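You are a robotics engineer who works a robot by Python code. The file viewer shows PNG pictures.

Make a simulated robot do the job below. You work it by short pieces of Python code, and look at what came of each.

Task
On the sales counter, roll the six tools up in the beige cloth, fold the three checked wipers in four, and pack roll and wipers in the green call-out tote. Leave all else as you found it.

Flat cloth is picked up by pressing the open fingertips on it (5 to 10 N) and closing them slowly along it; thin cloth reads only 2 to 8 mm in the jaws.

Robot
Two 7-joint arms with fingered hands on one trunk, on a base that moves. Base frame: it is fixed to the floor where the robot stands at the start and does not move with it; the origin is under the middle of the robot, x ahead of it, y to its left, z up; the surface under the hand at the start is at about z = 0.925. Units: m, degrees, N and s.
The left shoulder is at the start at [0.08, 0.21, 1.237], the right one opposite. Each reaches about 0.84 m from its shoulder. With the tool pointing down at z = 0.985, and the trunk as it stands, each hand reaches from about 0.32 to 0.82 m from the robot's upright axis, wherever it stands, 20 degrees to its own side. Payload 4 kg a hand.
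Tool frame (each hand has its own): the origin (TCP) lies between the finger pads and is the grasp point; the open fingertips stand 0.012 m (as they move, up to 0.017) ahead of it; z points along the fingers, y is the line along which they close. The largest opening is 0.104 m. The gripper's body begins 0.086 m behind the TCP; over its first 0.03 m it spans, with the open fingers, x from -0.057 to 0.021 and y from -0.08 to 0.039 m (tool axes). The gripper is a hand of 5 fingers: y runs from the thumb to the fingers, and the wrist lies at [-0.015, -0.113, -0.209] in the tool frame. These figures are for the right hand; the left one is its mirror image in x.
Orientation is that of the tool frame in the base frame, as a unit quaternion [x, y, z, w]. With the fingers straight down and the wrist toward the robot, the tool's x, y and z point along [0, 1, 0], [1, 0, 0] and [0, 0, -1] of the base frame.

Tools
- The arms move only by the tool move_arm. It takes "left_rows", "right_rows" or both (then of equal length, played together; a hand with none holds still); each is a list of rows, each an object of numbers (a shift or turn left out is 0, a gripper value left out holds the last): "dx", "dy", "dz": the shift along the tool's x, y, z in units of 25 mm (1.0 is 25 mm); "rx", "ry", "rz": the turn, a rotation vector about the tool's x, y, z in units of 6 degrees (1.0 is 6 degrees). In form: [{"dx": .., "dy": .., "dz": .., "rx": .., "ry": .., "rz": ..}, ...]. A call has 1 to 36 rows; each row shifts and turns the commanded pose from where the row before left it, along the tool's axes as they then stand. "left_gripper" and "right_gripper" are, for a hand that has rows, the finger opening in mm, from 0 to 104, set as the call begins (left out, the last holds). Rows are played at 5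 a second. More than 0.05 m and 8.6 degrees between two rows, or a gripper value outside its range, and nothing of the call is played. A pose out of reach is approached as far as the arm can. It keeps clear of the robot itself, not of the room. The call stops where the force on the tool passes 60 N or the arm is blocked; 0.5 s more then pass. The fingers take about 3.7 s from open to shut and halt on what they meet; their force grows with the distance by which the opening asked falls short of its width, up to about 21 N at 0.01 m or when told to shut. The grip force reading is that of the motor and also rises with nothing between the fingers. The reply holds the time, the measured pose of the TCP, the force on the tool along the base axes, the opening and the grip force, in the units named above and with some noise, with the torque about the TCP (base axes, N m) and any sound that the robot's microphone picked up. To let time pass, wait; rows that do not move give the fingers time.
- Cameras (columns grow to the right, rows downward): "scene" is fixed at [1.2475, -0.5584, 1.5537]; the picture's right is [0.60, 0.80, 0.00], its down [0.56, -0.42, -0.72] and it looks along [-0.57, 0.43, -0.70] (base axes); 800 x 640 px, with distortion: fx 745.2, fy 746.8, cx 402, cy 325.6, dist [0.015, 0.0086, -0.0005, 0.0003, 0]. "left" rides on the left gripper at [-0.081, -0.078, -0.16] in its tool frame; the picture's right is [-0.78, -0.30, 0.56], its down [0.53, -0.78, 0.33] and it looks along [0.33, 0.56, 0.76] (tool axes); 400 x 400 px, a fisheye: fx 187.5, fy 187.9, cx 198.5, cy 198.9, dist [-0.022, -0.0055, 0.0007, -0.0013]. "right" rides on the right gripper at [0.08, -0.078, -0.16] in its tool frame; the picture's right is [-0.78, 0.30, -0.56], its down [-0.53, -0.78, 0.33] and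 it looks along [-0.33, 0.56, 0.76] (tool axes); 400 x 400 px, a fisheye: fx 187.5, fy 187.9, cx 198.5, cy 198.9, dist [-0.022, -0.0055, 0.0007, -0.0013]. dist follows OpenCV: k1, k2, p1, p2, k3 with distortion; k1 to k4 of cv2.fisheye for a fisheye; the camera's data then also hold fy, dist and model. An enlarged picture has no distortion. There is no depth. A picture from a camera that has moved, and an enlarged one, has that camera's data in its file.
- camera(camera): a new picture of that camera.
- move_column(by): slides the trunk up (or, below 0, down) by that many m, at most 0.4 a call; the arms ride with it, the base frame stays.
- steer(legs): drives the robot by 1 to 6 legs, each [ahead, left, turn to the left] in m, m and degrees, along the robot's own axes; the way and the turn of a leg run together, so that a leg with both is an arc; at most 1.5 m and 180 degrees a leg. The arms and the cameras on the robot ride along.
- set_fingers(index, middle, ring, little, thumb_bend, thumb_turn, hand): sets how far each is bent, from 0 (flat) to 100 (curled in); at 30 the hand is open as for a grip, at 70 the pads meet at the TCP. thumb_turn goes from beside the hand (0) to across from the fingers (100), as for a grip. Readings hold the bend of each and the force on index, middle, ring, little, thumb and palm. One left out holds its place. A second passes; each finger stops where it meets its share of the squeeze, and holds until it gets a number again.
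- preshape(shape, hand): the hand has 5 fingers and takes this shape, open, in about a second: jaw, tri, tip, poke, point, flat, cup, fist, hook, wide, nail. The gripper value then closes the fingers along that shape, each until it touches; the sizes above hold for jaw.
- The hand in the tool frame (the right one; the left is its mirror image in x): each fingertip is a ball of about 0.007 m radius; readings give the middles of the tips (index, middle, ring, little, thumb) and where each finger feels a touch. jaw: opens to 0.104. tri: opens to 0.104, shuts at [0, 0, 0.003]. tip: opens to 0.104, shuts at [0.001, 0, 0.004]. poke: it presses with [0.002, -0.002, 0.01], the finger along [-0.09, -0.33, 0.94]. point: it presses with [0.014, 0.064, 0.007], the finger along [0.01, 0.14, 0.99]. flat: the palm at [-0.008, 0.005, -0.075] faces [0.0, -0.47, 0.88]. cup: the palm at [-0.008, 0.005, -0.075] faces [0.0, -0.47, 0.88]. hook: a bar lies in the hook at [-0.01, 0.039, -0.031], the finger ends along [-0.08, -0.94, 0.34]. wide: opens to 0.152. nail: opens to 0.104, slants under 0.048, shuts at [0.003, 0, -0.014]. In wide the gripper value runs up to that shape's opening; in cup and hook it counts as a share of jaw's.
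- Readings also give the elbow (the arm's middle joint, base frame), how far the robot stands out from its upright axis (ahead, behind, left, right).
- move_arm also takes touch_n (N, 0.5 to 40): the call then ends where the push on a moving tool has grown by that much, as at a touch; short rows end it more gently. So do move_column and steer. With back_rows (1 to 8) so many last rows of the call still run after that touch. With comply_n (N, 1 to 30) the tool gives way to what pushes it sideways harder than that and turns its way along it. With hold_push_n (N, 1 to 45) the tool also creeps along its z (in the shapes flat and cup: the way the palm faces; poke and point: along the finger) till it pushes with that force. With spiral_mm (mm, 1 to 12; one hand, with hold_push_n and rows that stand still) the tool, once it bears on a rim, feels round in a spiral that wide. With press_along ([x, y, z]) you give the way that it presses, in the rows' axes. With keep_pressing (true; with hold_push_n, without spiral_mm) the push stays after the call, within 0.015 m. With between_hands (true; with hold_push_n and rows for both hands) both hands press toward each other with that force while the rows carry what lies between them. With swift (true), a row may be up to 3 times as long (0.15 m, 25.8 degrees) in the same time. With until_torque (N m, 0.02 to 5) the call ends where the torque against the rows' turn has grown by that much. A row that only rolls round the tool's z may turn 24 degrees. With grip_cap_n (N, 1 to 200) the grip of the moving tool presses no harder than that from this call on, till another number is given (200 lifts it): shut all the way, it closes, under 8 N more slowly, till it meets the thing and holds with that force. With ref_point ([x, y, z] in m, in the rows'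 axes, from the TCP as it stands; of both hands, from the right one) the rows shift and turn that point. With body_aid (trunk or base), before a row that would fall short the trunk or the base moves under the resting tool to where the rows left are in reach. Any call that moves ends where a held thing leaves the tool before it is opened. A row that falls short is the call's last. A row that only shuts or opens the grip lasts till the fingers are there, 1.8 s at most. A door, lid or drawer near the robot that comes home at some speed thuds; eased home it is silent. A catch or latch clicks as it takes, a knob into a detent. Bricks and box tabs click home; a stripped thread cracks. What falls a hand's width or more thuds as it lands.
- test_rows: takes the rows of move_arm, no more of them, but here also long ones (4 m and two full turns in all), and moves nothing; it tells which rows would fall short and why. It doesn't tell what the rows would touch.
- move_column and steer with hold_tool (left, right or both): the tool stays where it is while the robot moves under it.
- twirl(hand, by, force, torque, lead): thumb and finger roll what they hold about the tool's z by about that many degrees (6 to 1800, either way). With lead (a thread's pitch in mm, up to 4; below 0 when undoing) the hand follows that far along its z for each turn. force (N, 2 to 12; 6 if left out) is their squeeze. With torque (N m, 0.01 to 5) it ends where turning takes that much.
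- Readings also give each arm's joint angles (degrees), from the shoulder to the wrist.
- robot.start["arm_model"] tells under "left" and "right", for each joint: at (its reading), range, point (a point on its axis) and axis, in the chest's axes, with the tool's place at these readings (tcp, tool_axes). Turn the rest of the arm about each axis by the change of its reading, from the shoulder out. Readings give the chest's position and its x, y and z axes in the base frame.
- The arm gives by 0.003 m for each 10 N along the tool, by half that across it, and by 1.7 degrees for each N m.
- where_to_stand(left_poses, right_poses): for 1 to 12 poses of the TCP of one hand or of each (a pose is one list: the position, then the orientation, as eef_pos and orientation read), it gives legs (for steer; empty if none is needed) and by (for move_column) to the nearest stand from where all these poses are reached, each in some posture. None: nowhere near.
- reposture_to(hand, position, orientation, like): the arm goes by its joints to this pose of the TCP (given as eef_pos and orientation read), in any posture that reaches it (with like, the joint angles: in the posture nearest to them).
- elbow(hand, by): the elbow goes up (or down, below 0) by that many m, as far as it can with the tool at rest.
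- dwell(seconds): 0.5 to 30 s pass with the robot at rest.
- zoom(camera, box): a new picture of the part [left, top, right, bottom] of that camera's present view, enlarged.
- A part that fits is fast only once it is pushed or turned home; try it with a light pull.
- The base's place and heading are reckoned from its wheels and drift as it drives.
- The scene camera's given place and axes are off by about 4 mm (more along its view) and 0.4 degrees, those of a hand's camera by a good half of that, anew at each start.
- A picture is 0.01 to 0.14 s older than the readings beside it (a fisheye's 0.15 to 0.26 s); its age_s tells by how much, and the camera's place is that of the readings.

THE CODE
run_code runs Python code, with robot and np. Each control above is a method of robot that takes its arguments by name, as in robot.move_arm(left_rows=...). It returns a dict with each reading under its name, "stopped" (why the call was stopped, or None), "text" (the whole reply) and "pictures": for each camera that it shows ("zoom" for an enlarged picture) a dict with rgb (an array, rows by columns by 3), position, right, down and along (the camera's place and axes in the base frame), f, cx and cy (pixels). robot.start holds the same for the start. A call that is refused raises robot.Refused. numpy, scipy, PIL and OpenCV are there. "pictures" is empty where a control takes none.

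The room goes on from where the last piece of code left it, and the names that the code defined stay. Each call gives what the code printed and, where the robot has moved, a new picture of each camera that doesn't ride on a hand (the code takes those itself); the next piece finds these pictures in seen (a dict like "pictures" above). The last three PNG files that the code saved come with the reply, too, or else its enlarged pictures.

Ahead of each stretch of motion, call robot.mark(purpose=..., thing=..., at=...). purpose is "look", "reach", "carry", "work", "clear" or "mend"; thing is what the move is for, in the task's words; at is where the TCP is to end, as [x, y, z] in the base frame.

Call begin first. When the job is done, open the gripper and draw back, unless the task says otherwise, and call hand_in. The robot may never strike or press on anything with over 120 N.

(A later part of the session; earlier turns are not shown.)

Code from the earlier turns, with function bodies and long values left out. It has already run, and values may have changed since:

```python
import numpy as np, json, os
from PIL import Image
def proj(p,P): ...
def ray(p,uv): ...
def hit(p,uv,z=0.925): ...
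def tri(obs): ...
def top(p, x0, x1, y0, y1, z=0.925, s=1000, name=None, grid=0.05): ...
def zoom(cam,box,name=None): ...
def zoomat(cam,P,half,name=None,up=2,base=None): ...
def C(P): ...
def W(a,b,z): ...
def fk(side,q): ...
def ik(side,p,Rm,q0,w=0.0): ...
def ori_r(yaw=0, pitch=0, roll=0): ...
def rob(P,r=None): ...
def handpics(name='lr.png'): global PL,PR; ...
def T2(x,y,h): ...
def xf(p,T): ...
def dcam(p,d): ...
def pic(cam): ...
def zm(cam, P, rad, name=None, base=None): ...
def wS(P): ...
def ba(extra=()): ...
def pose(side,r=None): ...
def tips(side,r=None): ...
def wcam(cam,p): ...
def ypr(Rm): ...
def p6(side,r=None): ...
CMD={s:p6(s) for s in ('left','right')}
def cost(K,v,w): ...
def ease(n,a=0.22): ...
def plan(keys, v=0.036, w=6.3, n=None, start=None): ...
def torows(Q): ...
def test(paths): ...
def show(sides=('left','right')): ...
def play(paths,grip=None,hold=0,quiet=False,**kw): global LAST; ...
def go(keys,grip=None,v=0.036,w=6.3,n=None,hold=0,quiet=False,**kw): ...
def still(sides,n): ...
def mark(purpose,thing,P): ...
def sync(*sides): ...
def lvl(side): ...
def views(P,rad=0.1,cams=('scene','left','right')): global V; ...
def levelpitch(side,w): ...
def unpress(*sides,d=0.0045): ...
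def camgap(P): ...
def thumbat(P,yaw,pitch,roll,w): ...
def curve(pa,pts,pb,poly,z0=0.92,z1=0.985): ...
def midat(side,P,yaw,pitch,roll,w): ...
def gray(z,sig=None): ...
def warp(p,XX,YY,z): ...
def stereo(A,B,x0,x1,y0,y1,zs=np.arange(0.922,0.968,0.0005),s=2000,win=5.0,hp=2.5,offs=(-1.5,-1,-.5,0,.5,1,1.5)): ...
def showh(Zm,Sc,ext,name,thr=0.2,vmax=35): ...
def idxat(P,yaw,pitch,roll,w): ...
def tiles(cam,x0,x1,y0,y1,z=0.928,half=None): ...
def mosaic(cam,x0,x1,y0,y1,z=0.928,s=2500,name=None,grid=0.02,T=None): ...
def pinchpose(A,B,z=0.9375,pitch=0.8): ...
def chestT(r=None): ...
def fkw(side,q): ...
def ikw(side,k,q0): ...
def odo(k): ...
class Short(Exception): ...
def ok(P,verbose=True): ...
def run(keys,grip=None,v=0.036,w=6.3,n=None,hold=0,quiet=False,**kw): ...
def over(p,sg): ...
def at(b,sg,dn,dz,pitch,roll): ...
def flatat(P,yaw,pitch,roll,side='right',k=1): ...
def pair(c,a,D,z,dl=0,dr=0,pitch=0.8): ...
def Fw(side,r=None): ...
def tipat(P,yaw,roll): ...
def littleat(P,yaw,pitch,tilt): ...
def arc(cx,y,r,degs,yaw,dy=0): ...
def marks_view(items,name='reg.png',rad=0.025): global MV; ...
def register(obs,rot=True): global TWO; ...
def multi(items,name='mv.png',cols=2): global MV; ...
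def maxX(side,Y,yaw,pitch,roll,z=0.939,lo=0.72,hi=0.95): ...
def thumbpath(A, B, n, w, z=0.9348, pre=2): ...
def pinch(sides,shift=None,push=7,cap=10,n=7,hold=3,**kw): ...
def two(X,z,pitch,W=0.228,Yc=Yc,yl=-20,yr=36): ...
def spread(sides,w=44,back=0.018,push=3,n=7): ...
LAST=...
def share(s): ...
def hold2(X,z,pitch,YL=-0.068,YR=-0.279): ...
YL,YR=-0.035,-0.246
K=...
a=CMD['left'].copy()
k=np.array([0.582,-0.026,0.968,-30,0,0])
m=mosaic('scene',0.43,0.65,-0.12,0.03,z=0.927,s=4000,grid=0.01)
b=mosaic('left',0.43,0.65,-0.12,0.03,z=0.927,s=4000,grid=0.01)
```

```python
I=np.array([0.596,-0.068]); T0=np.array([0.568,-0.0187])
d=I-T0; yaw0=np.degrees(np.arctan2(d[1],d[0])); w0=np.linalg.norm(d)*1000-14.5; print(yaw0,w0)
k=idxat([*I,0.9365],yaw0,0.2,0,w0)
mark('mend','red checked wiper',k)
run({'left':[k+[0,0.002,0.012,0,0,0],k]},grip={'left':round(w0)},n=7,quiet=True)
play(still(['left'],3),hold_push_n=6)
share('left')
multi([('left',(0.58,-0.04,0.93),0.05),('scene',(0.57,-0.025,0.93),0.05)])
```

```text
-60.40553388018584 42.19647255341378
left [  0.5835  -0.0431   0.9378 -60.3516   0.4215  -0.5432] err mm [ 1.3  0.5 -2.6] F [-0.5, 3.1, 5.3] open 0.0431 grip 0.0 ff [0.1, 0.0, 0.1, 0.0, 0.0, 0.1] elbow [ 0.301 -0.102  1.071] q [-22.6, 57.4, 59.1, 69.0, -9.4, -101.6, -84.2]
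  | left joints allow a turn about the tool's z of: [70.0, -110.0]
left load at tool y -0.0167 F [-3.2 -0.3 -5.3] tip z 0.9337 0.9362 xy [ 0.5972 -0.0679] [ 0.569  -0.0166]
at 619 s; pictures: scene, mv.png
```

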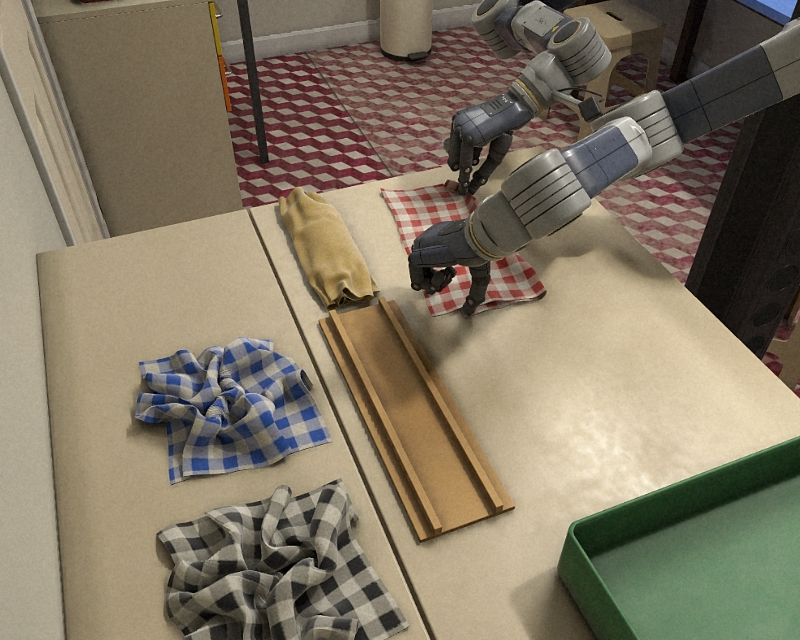

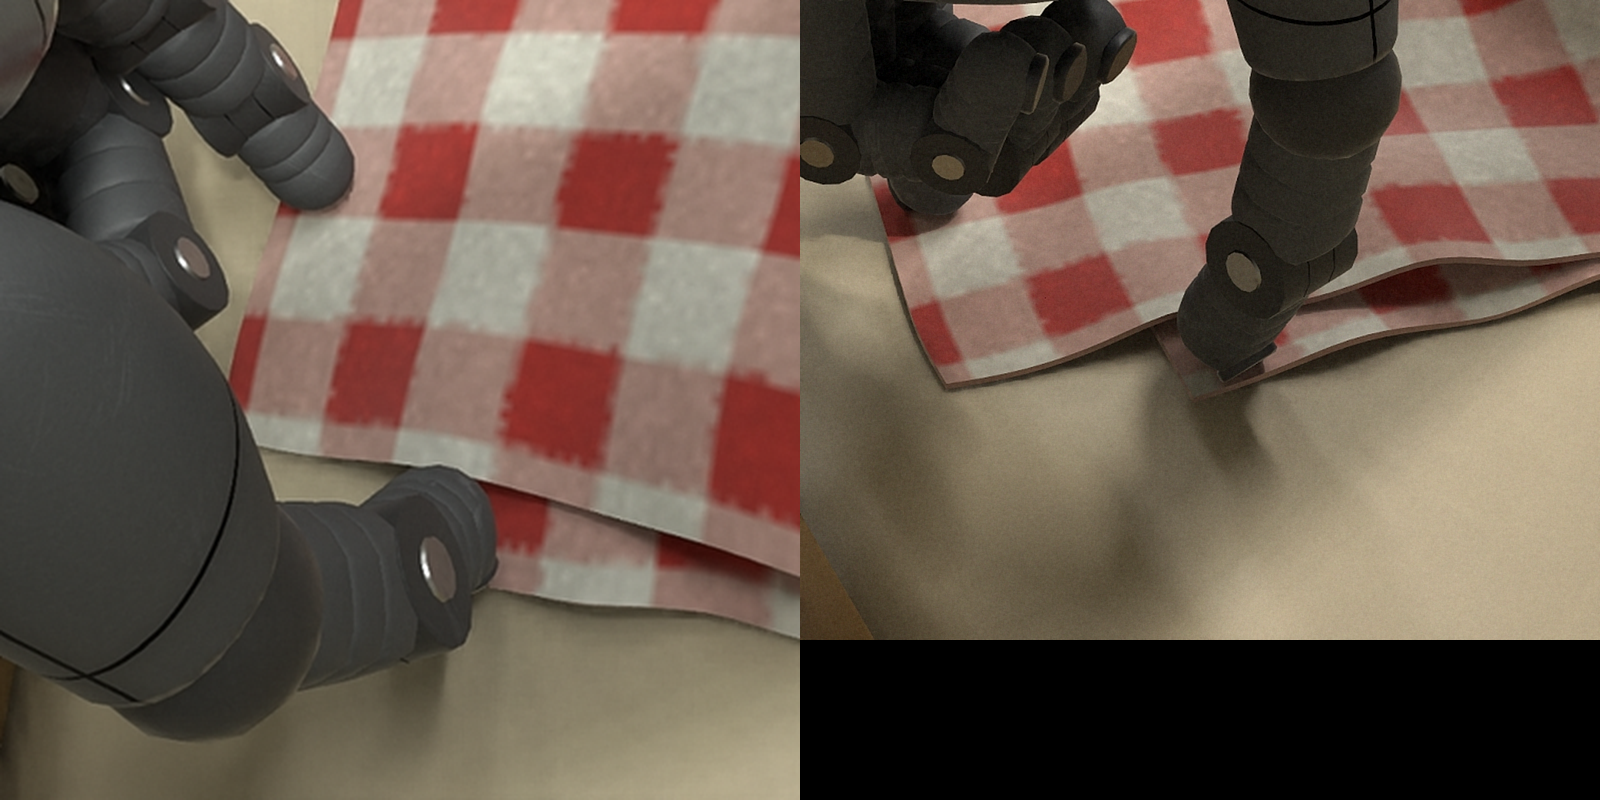

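```python
I=np.array([0.5965,-0.0705]); z=0.9322
Q=[p6('left')-[0,0,0.0015,0,0,0]]; CMD['left']=Q[0].copy()
Q+=[idxat([*I,z+0.002],-60.5,2.0,0,43),idxat([*I,z+0.0005],-60.5,2.4,0,43),idxat([*I,z],-60.5,2.4,0,43)]
play({'left':np.array(Q)},hold=1,hold_push_n=6,quiet=True); share('left')
multi([('left',(0.58,-0.04,0.93),0.05),('scene',(0.57,-0.025,0.93),0.05)])
```

```text
left load at tool y -0.0611 F [-1.3  0.  -6.2] tip z 0.9352 0.9351 xy [ 0.596  -0.0697] [ 0.5687 -0.0186]
at 621 s; pictures: scene, mv.png
```

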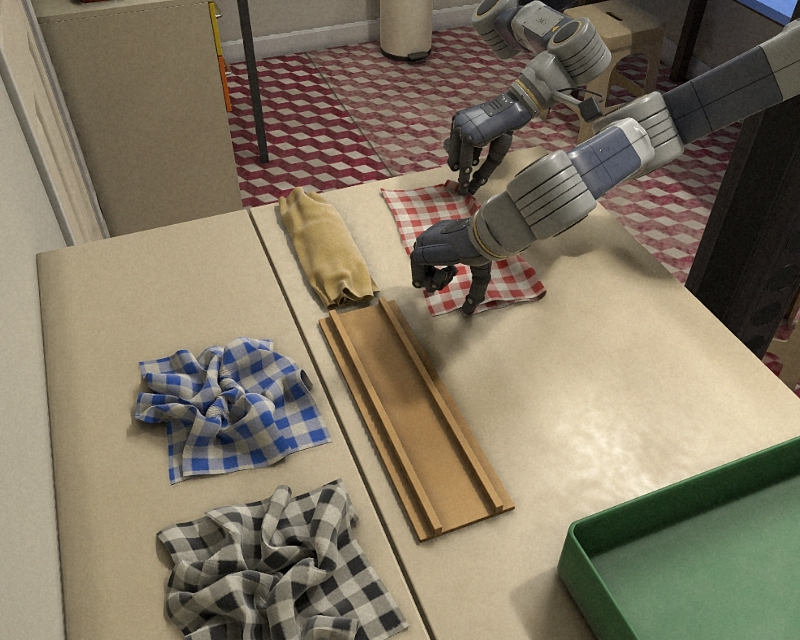

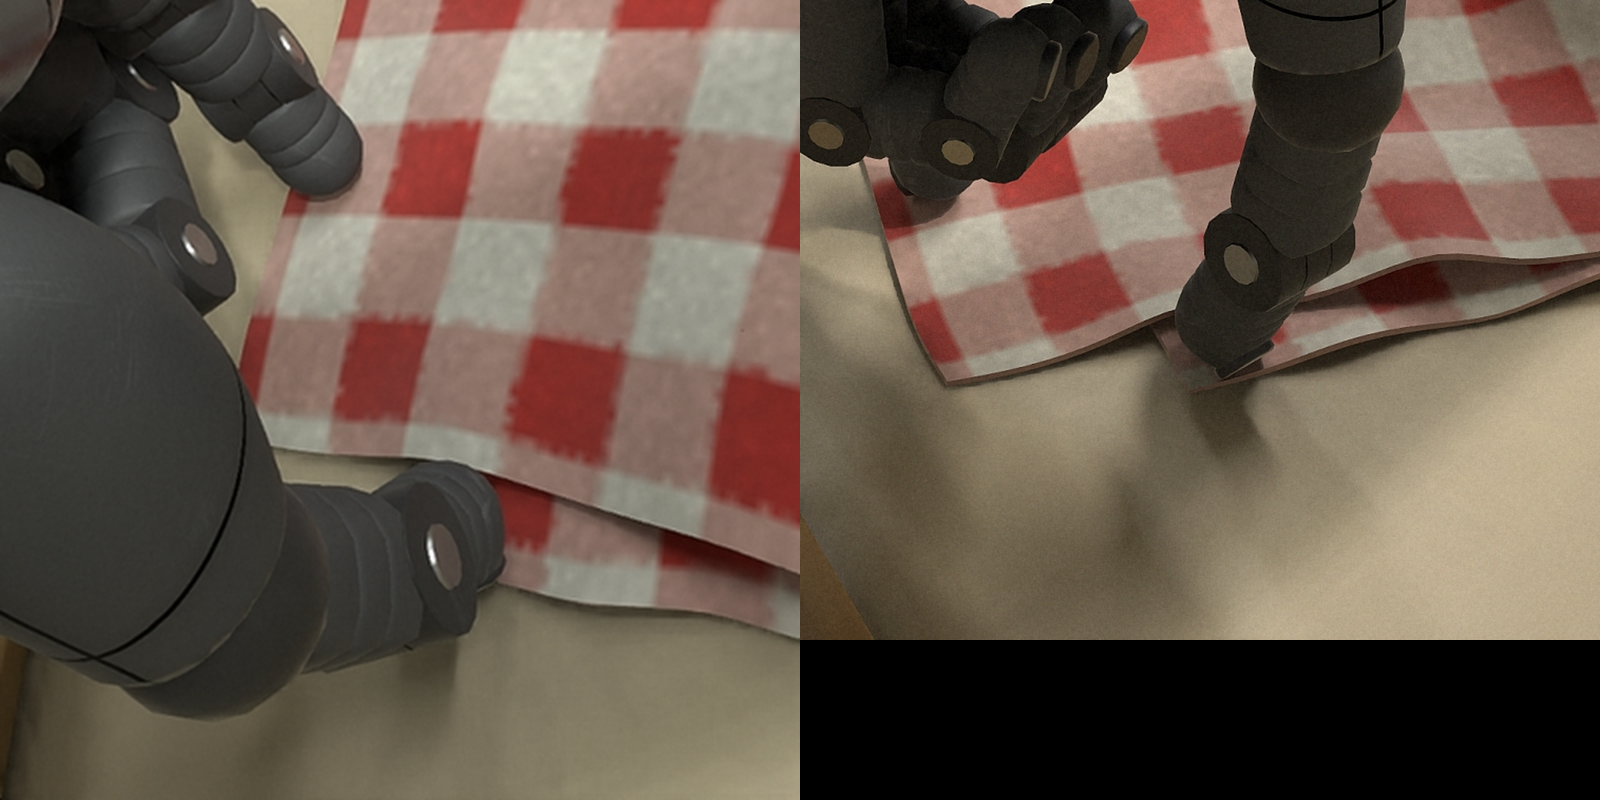

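```python
CMD['left']=p6('left')-[0,0,0.0018,0,0,0]
I=np.array([0.5962,-0.0700]); z=0.9318
yaws=[-60.5,-61,-64,-69,-75,-81,-87,-91,-93]; ws=[43,42,39,36,35,35,35,35,35]
Q=[CMD['left']]+[idxat([*I,z],y,1.2,0,w) for y,w in zip(yaws,ws)]
P={'left':np.array(Q)}; assert ok(P)
mark('mend','red checked wiper',Q[-1])
play(P,grip={'left':35},hold_push_n=7); share('left')
m=mosaic('scene',0.43,0.65,-0.32,0.03,z=0.927,s=3400,grid=0.02,name='a.png')
multi([('left',(0.58,-0.04,0.93),0.06),('scene',(0.55,-0.025,0.93),0.07)])
```

```text
left [  0.5971  -0.0462   0.9378 -92.7141   1.4657   0.0678] err mm [-0.4 -0.8  2.5] F [-0.4, 3.0, 6.4] open 0.0194 grip 0.1 ff [0.1, 0.1, 0.2, 0.0, 0.3, 0.0] elbow [ 0.342 -0.047  1.106] q [-8.8, 65.8, 49.0, 41.0, -6.8, -108.1, -106.1]
  | left joints allow a turn about the tool's z of: [30.0, -140.0]
left load at tool y -0.0108 F [-2.7  1.5 -6.4] tip z 0.9341 0.9342 xy [ 0.5953 -0.0635] [ 0.597  -0.0303]
at 623 s; pictures: scene, a.png, mv.png
```

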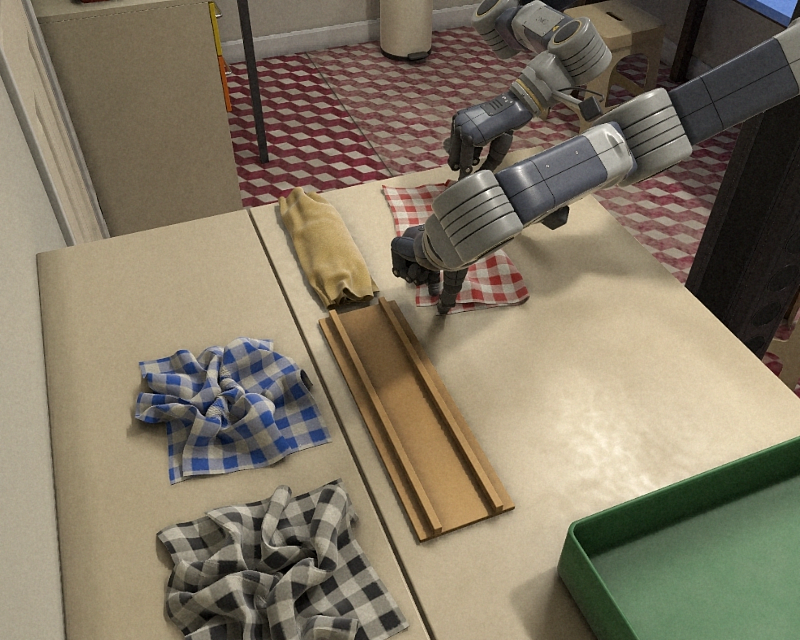

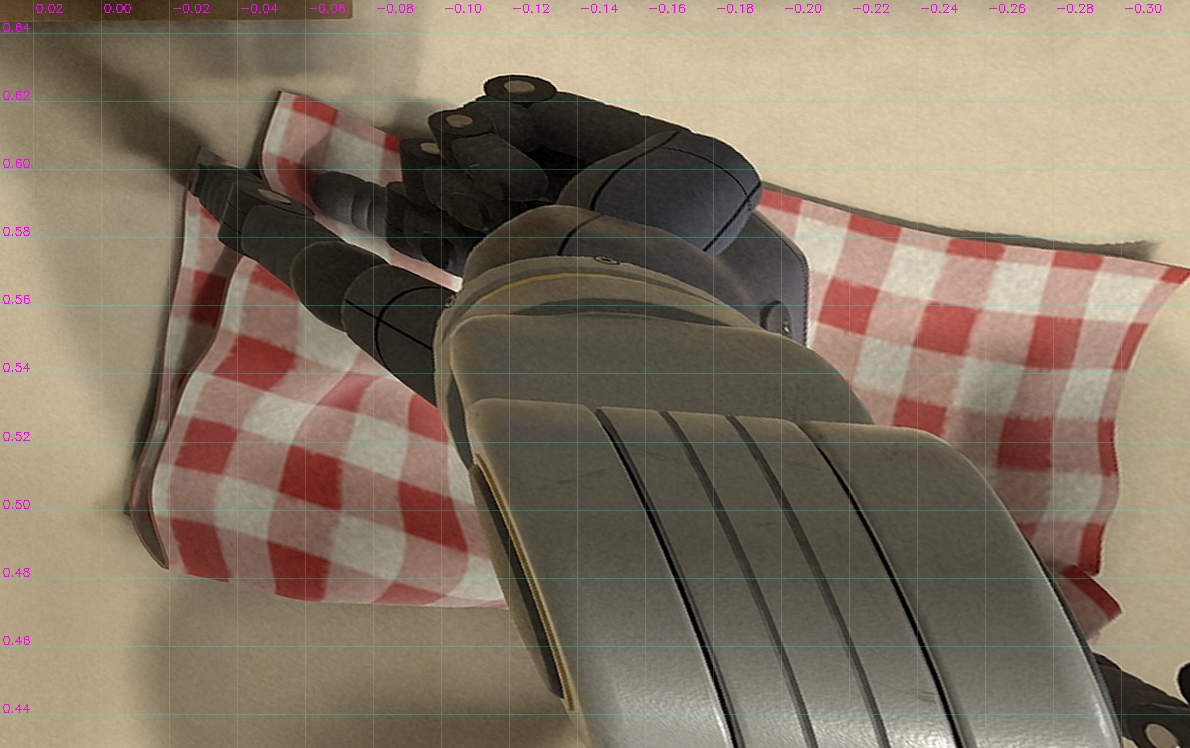

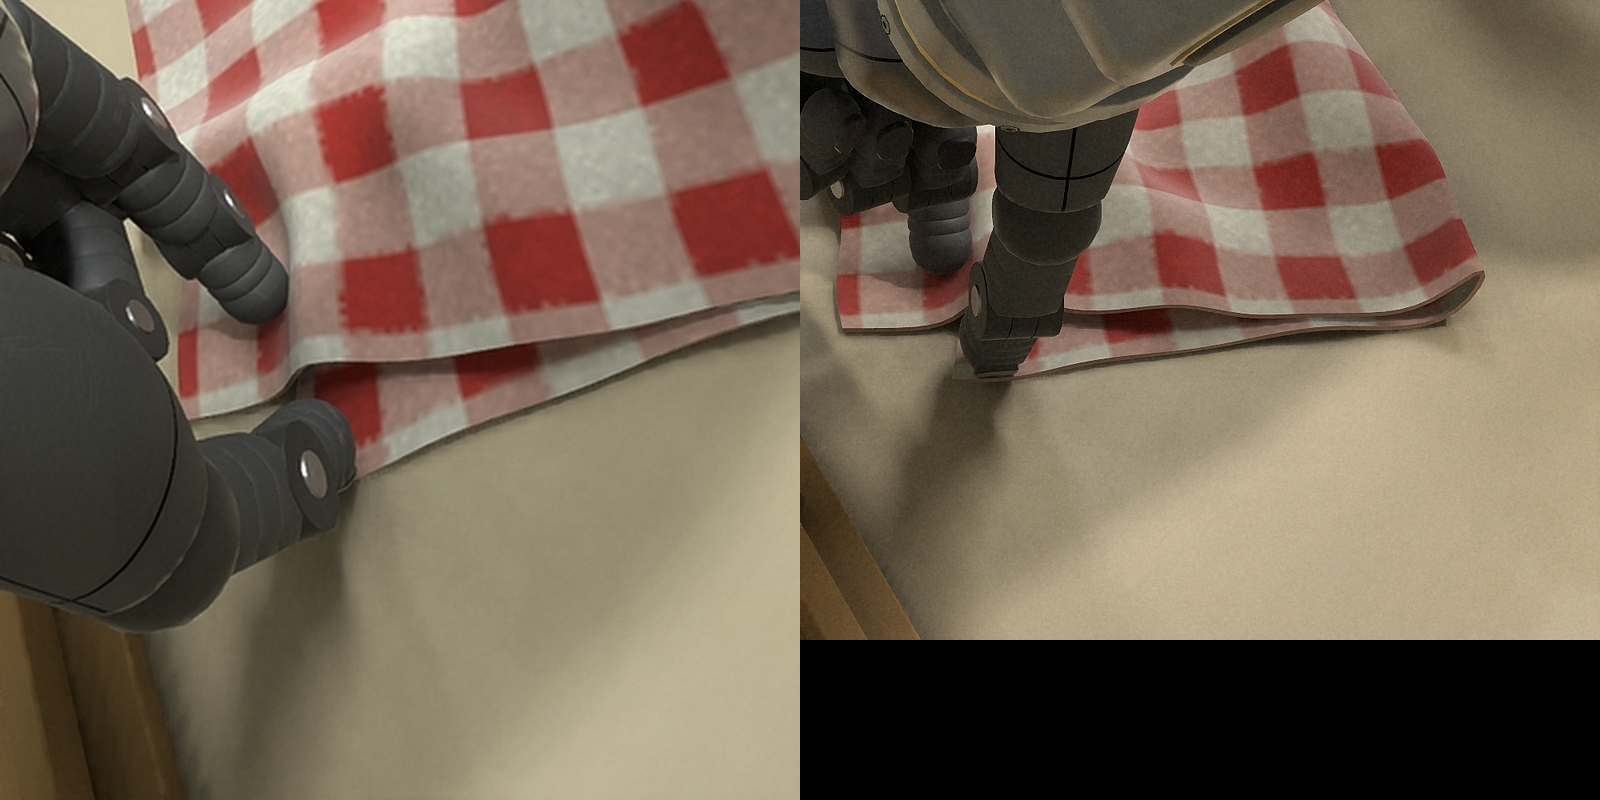

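```python
unpress('left',d=0.0015)
a=CMD['left'].copy(); b=CMD['right'].copy()
kL=np.array([0.572,-0.158,0.975,-97,0.8,0]); kR=np.array([0.482,-0.150,0.975,83,0.3,0])
mark('clear','red checked wiper',b+[0,0,0.03,0,0,0])
play({'left':np.array([a,a+[0,0,0.003,0,0,0],a+[0,0,0.012,0,0,0],a+[0,0,0.022,0,0,0]]),'right':np.array([b,b,b+[0,0,0.002,0,0,0],b+[0,0,0.008,0,-1,0]])},grip={'left':30,'right':30},quiet=True)
P=plan({'left':[a+[-0.003,-0.02,0.04,-1,0,0],kL+[0.008,0.03,0.005,0,0,0],kL],'right':[b+[0,0.005,0.04,12,-5,0],[0.472,-0.2,0.99,55,3,0],kR]})
print(camgap(P),ok(P))
```

```text
[0.267 0.267 0.268 0.268 0.268 0.268 0.266 0.263 0.259 0.253 0.247 0.24  0.231 0.22  0.207 0.196 0.189 0.185] True
at 625 s; pictures: scene
```

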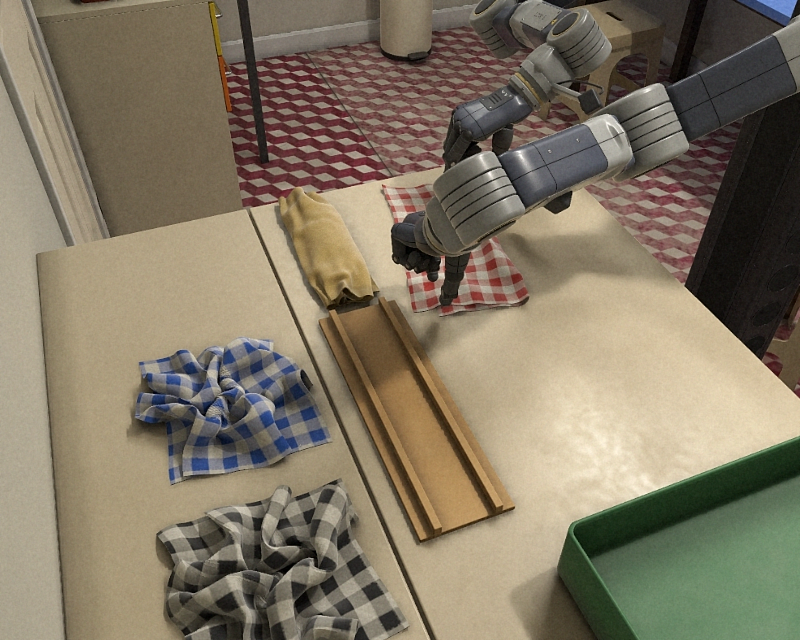

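```python
kL=np.array([0.578,-0.162,0.975,-97,0.8,0]); kR=np.array([0.478,-0.150,0.975,83,0.3,0])
mark('reach','red checked wiper',kL)
run({'left':[a+[-0.003,-0.02,0.04,-1,0,0],kL+[0.008,0.03,0.005,0,0,0],kL],'right':[b+[0,0.005,0.04,12,-5,0],[0.47,-0.2,0.99,55,3,0],kR]},grip={'left':30,'right':30})
m=mosaic('left',0.42,0.66,-0.33,0.02,z=0.930,s=3400,grid=0.02); m2=mosaic('right',0.42,0.66,-0.33,0.02,z=0.930,s=3400,grid=0.02)
Image.fromarray(np.vstack([m,m2])).save('a.png')
m=mosaic('scene',0.42,0.66,-0.33,0.02,z=0.930,s=3400,grid=0.02,name='b.png')
```

```text
left [  0.578   -0.1629   0.9727 -96.9104   1.0491   0.123 ] err mm [ 0.  -0.9 -2.3] F [0.0, -0.4, 0.9] open 0.0312 grip 0.1 ff [0.0, 0.0, 0.0, 0.1, 0.1, 0.0] elbow [ 0.319 -0.117  1.111] q [-24.5, 66.7, 49.3, 48.8, -6.7, -109.4, -97.5]
right [ 0.4786 -0.1496  0.9723 82.9956  0.0952 -0.0639] err mm [ 0.6  0.4 -2.7] F [-0.9, 0.5, 0.9] open 0.0312 grip 0.1 ff [0.0, 0.0, 0.0, 0.1, 0.1, 0.1] elbow [ 0.334 -0.524  1.132] q [19.9, 69.4, -78.0, 81.9, 83.7, -64.6, -27.5]
  | left joints allow a turn about the tool's z of: [30.0, -100.0]
  | right joints allow a turn about the tool's z of: [70.0, -80.0]
at 629 s; pictures: scene, a.png, b.png
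```

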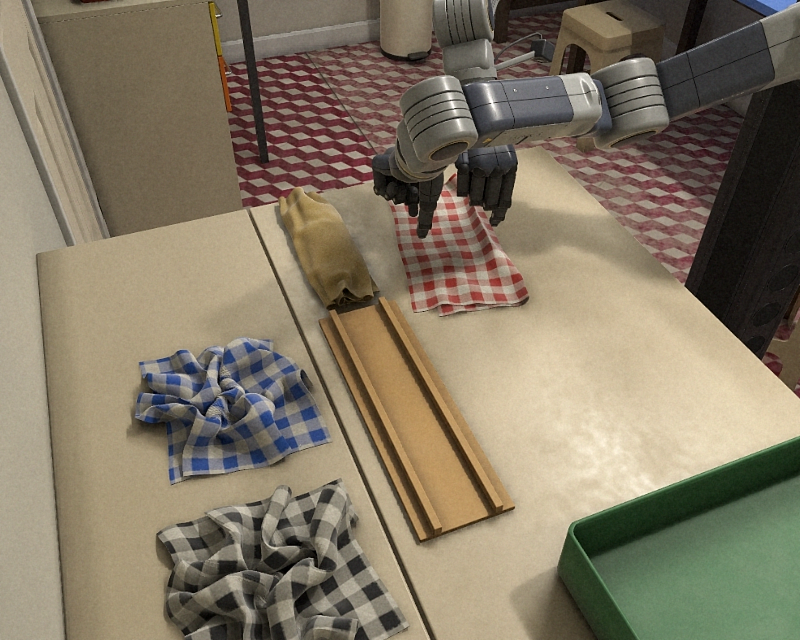

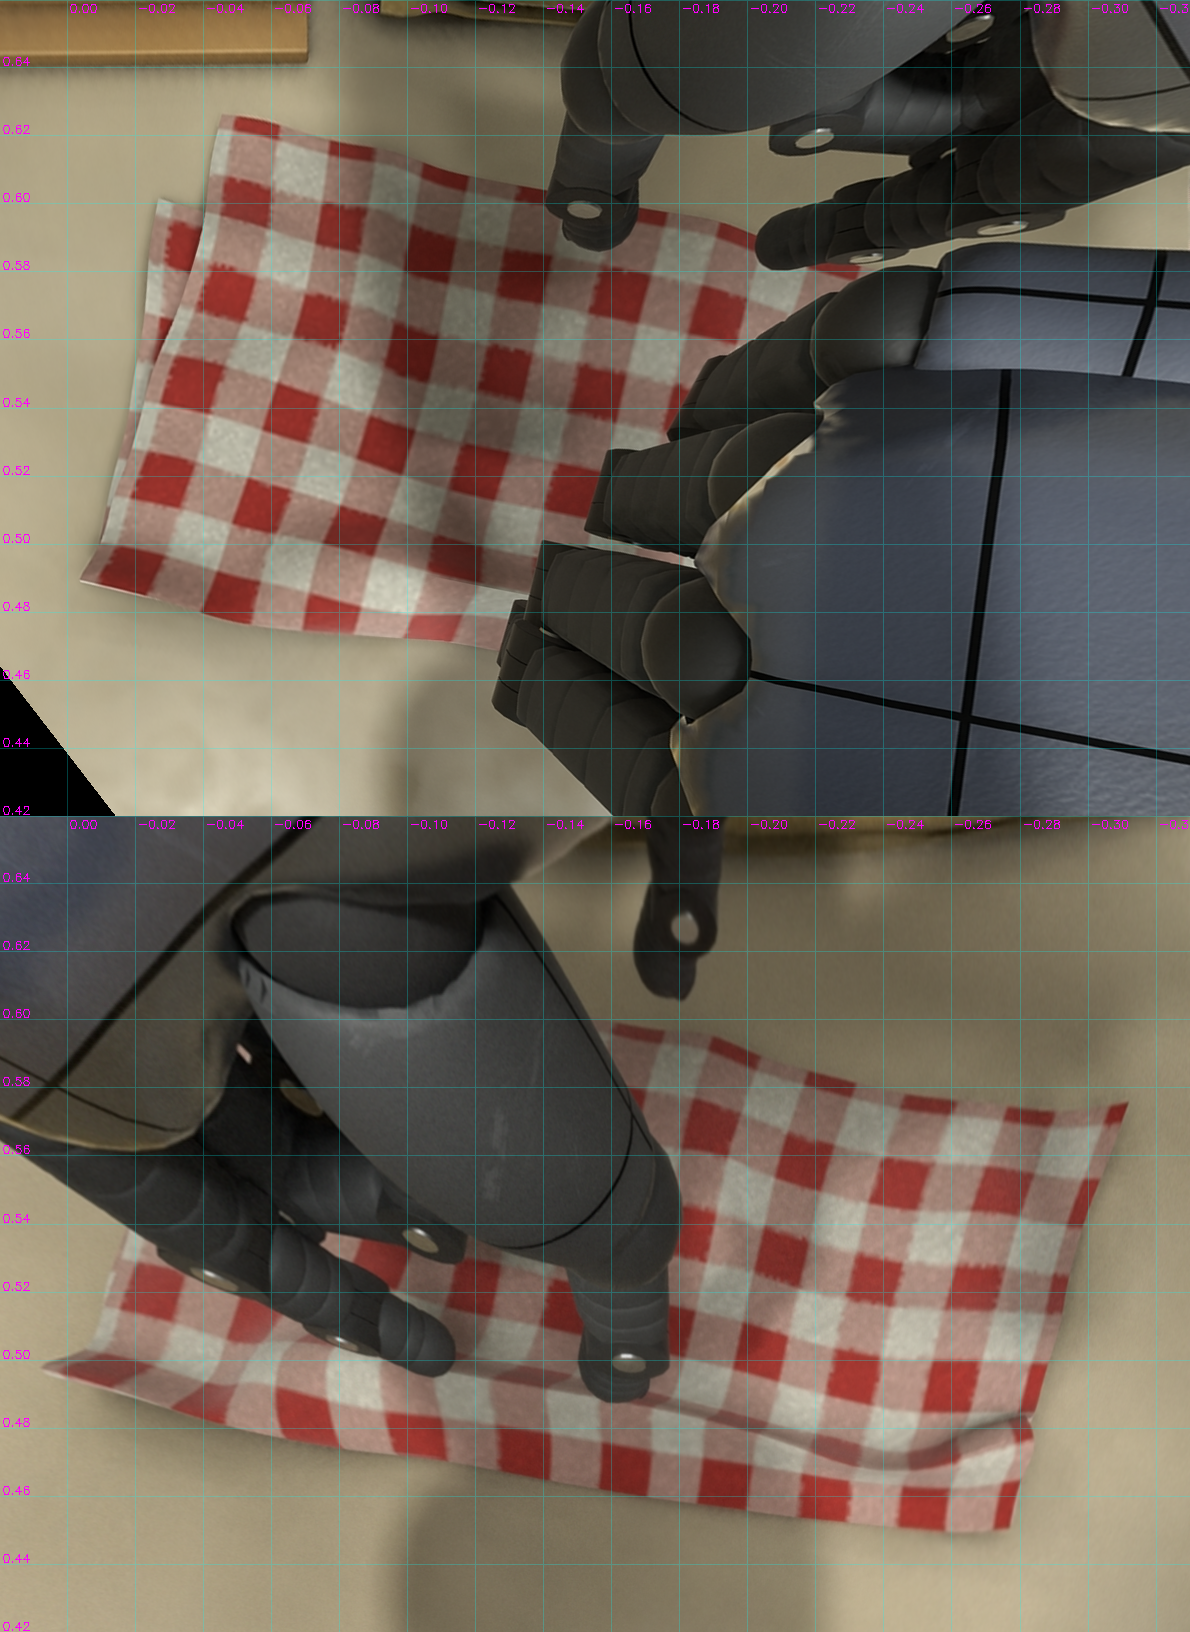

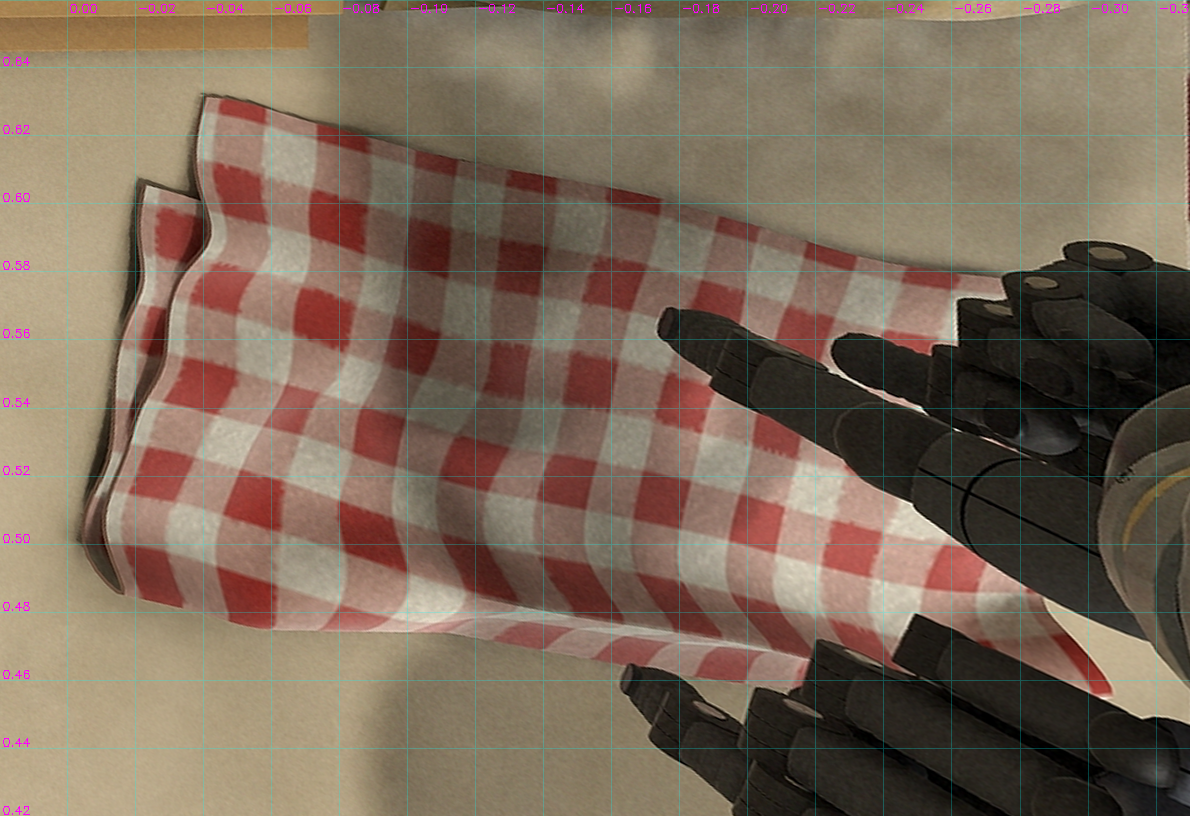

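```python
def lev(s,want=0.001):
    # pitch at which the thumb's middle stands `want` above the index's
    t=np.array(LAST[s+'_fingertips']); dz=t[0,2]-t[4,2]; dy=t[0,1]-t[4,1]
    return float(np.degrees((dz-want)/dy))
print(lev('left'),lev('right'))
kL=np.array([0.566,-0.1635,0.9425,-100,np.clip(lev('left'),-0.7,1.5),0]); kR=np.array([0.480,-0.1485,0.9425,80,np.clip(lev('right'),-0.7,1.5),-10])
P=plan({'left':[kL+[0.002,0,0.015,0,0,0],kL],'right':[kR+[-0.001,0,0.015,0,0,0],kR]},n=6); assert ok(P)
mark('reach','red checked wiper',kL)
play(P,quiet=True)
play(still(['left','right'],4),hold_push_n=8); share('left'); share('right')
multi([('left',(0.565,-0.163,0.93),0.055),('right',(0.48,-0.15,0.93),0.055),('scene',(0.53,-0.155,0.95),0.09)])
```

```text
-0.25296149895400594 -0.5081665588743445
left [  0.5652  -0.1648   0.9387 -99.8975   0.0261   0.2549] err mm [-0.8 -1.3 -3.8] F [1.0, 1.0, 9.1] open 0.0273 grip 0.1 ff [0.1, 0.0, 0.0, 0.1, 0.1, 0.0] elbow [ 0.308 -0.116  1.092] q [-25.3, 62.6, 48.5, 49.0, -5.5, -107.8, -100.9]
right [  0.4813  -0.1484   0.9366  80.049   -0.5066 -10.006 ] err mm [ 1.3  0.1 -5.9] F [-0.7, -0.7, 7.1] open 0.0299 grip 4.1 ff [0.0, 0.1, 0.0, 0.1, 0.0, 0.0] elbow [ 0.326 -0.531  1.12 ] q [21.7, 66.3, -85.1, 87.9, 68.0, -56.1, -19.8]
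  | left joints allow a turn about the tool's z of: [40.0, -90.0]
  | right joints allow a turn about the tool's z of: [50.0, -90.0]
left load at tool y -0.0035 F [-1.3 -0.5 -9.1] tip z 0.9348 0.9356 xy [ 0.5615 -0.1864] [ 0.5696 -0.1418]
right load at tool y -0.0386 F [-2.2 -0.4 -6.8] tip z 0.9334 0.9344 xy [ 0.4844 -0.1309] [ 0.4799 -0.167 ]
at 632 s; pictures: scene, mv.png
```

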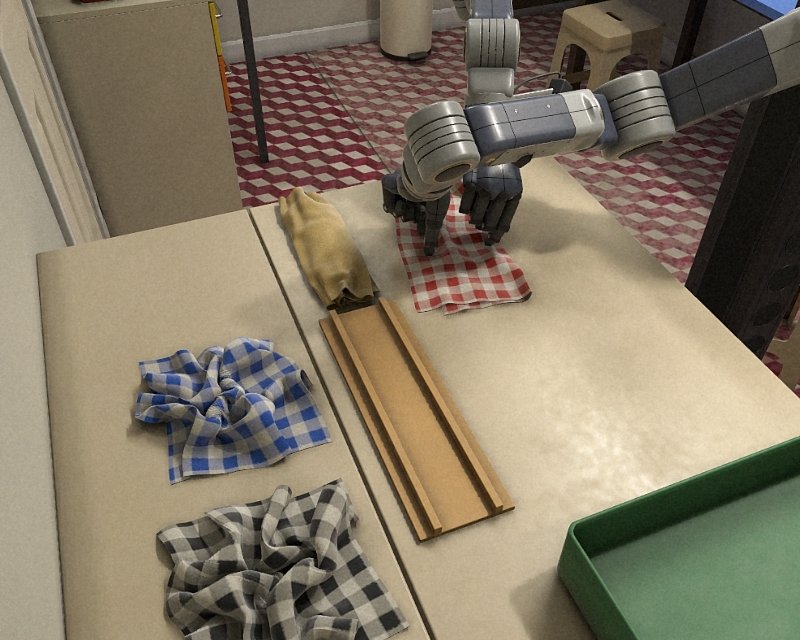

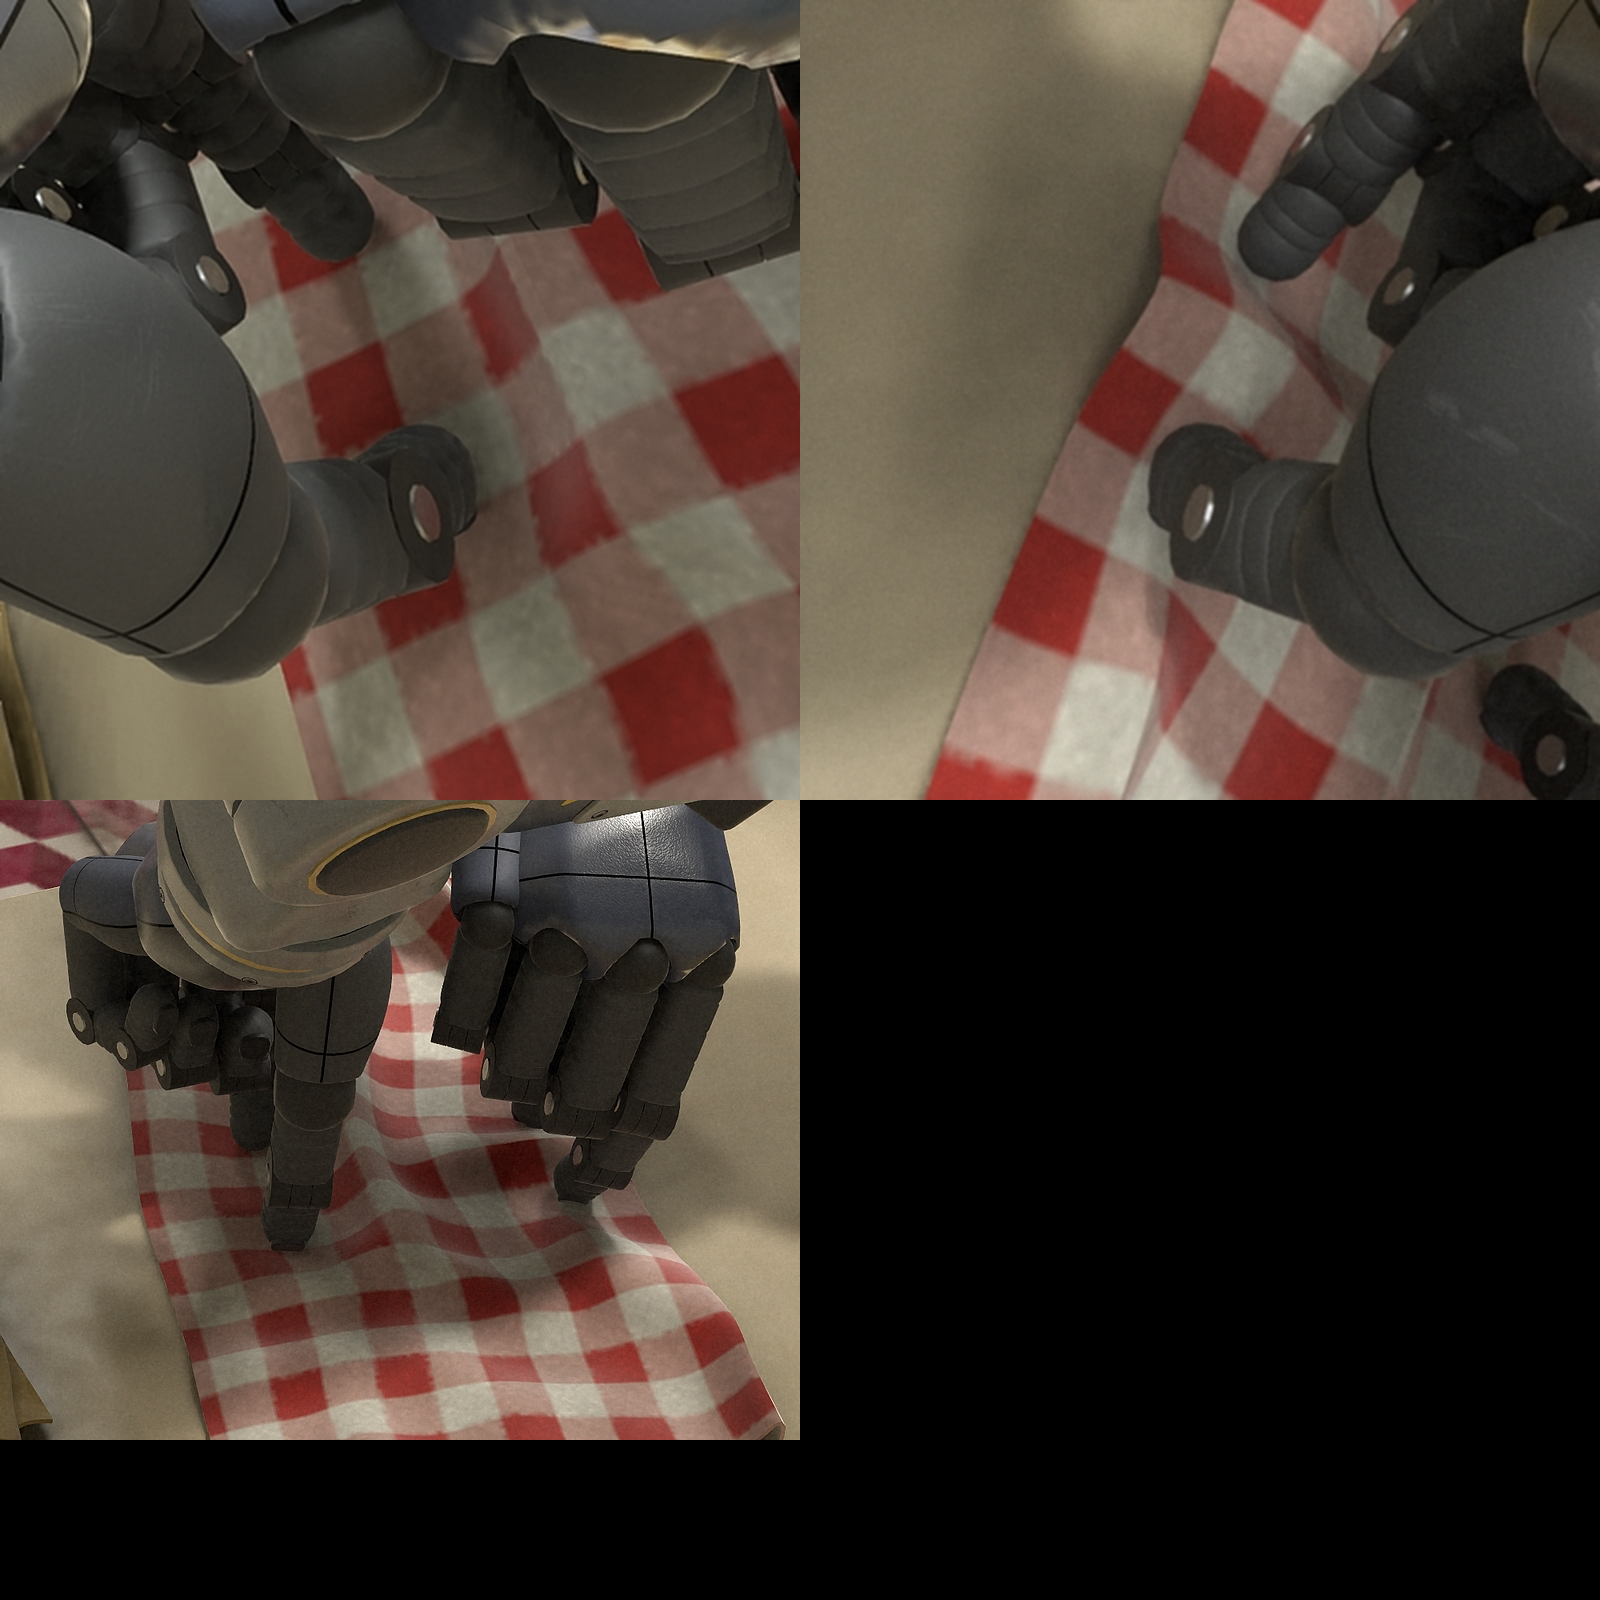

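```python
unpress('left','right',d=0.002); CMD['left'][3:]=kL[3:]; CMD['right'][3:]=kR[3:]
mark('work','red checked wiper',CMD['left'])
pinch(['left','right'],push=8,n=6,hold=3)
multi([('left',(0.565,-0.163,0.93),0.055),('right',(0.48,-0.15,0.93),0.055),('scene',(0.53,-0.155,0.95),0.09),('right',(0.56,-0.18,0.94),0.06)])
```

```text
left [   0.565    -0.1649    0.9389 -100.0553   -0.1323    0.2194] err mm [-0.2 -0.1  2.2] F [-1.0, 1.7, 7.7] open 0.0 grip 9.8 ff [0.0, 0.1, 0.0, 0.1, 0.0, 0.0] elbow [ 0.308 -0.116  1.092] q [-25.3, 62.6, 48.4, 48.9, -5.5, -107.8, -100.9]
right [  0.4814  -0.148    0.9358  80.0712  -0.2527 -10.0319] err mm [0.1 0.4 1.2] F [-1.2, 0.2, 8.5] open 0.013 grip 10.0 ff [0.9, 0.0, 0.0, 0.0, 0.1, 0.1] elbow [ 0.325 -0.531  1.119] q [21.8, 66.1, -85.1, 87.9, 67.9, -55.8, -19.9]
  | right_touch: [[0.0043, 0.0089, 0.011], -, -, -, -]
  | left joints allow a turn about the tool's z of: [40.0, -90.0]
  | right joints allow a turn about the tool's z of: [50.0, -90.0]
at 635 s; pictures: scene, mv.png
```

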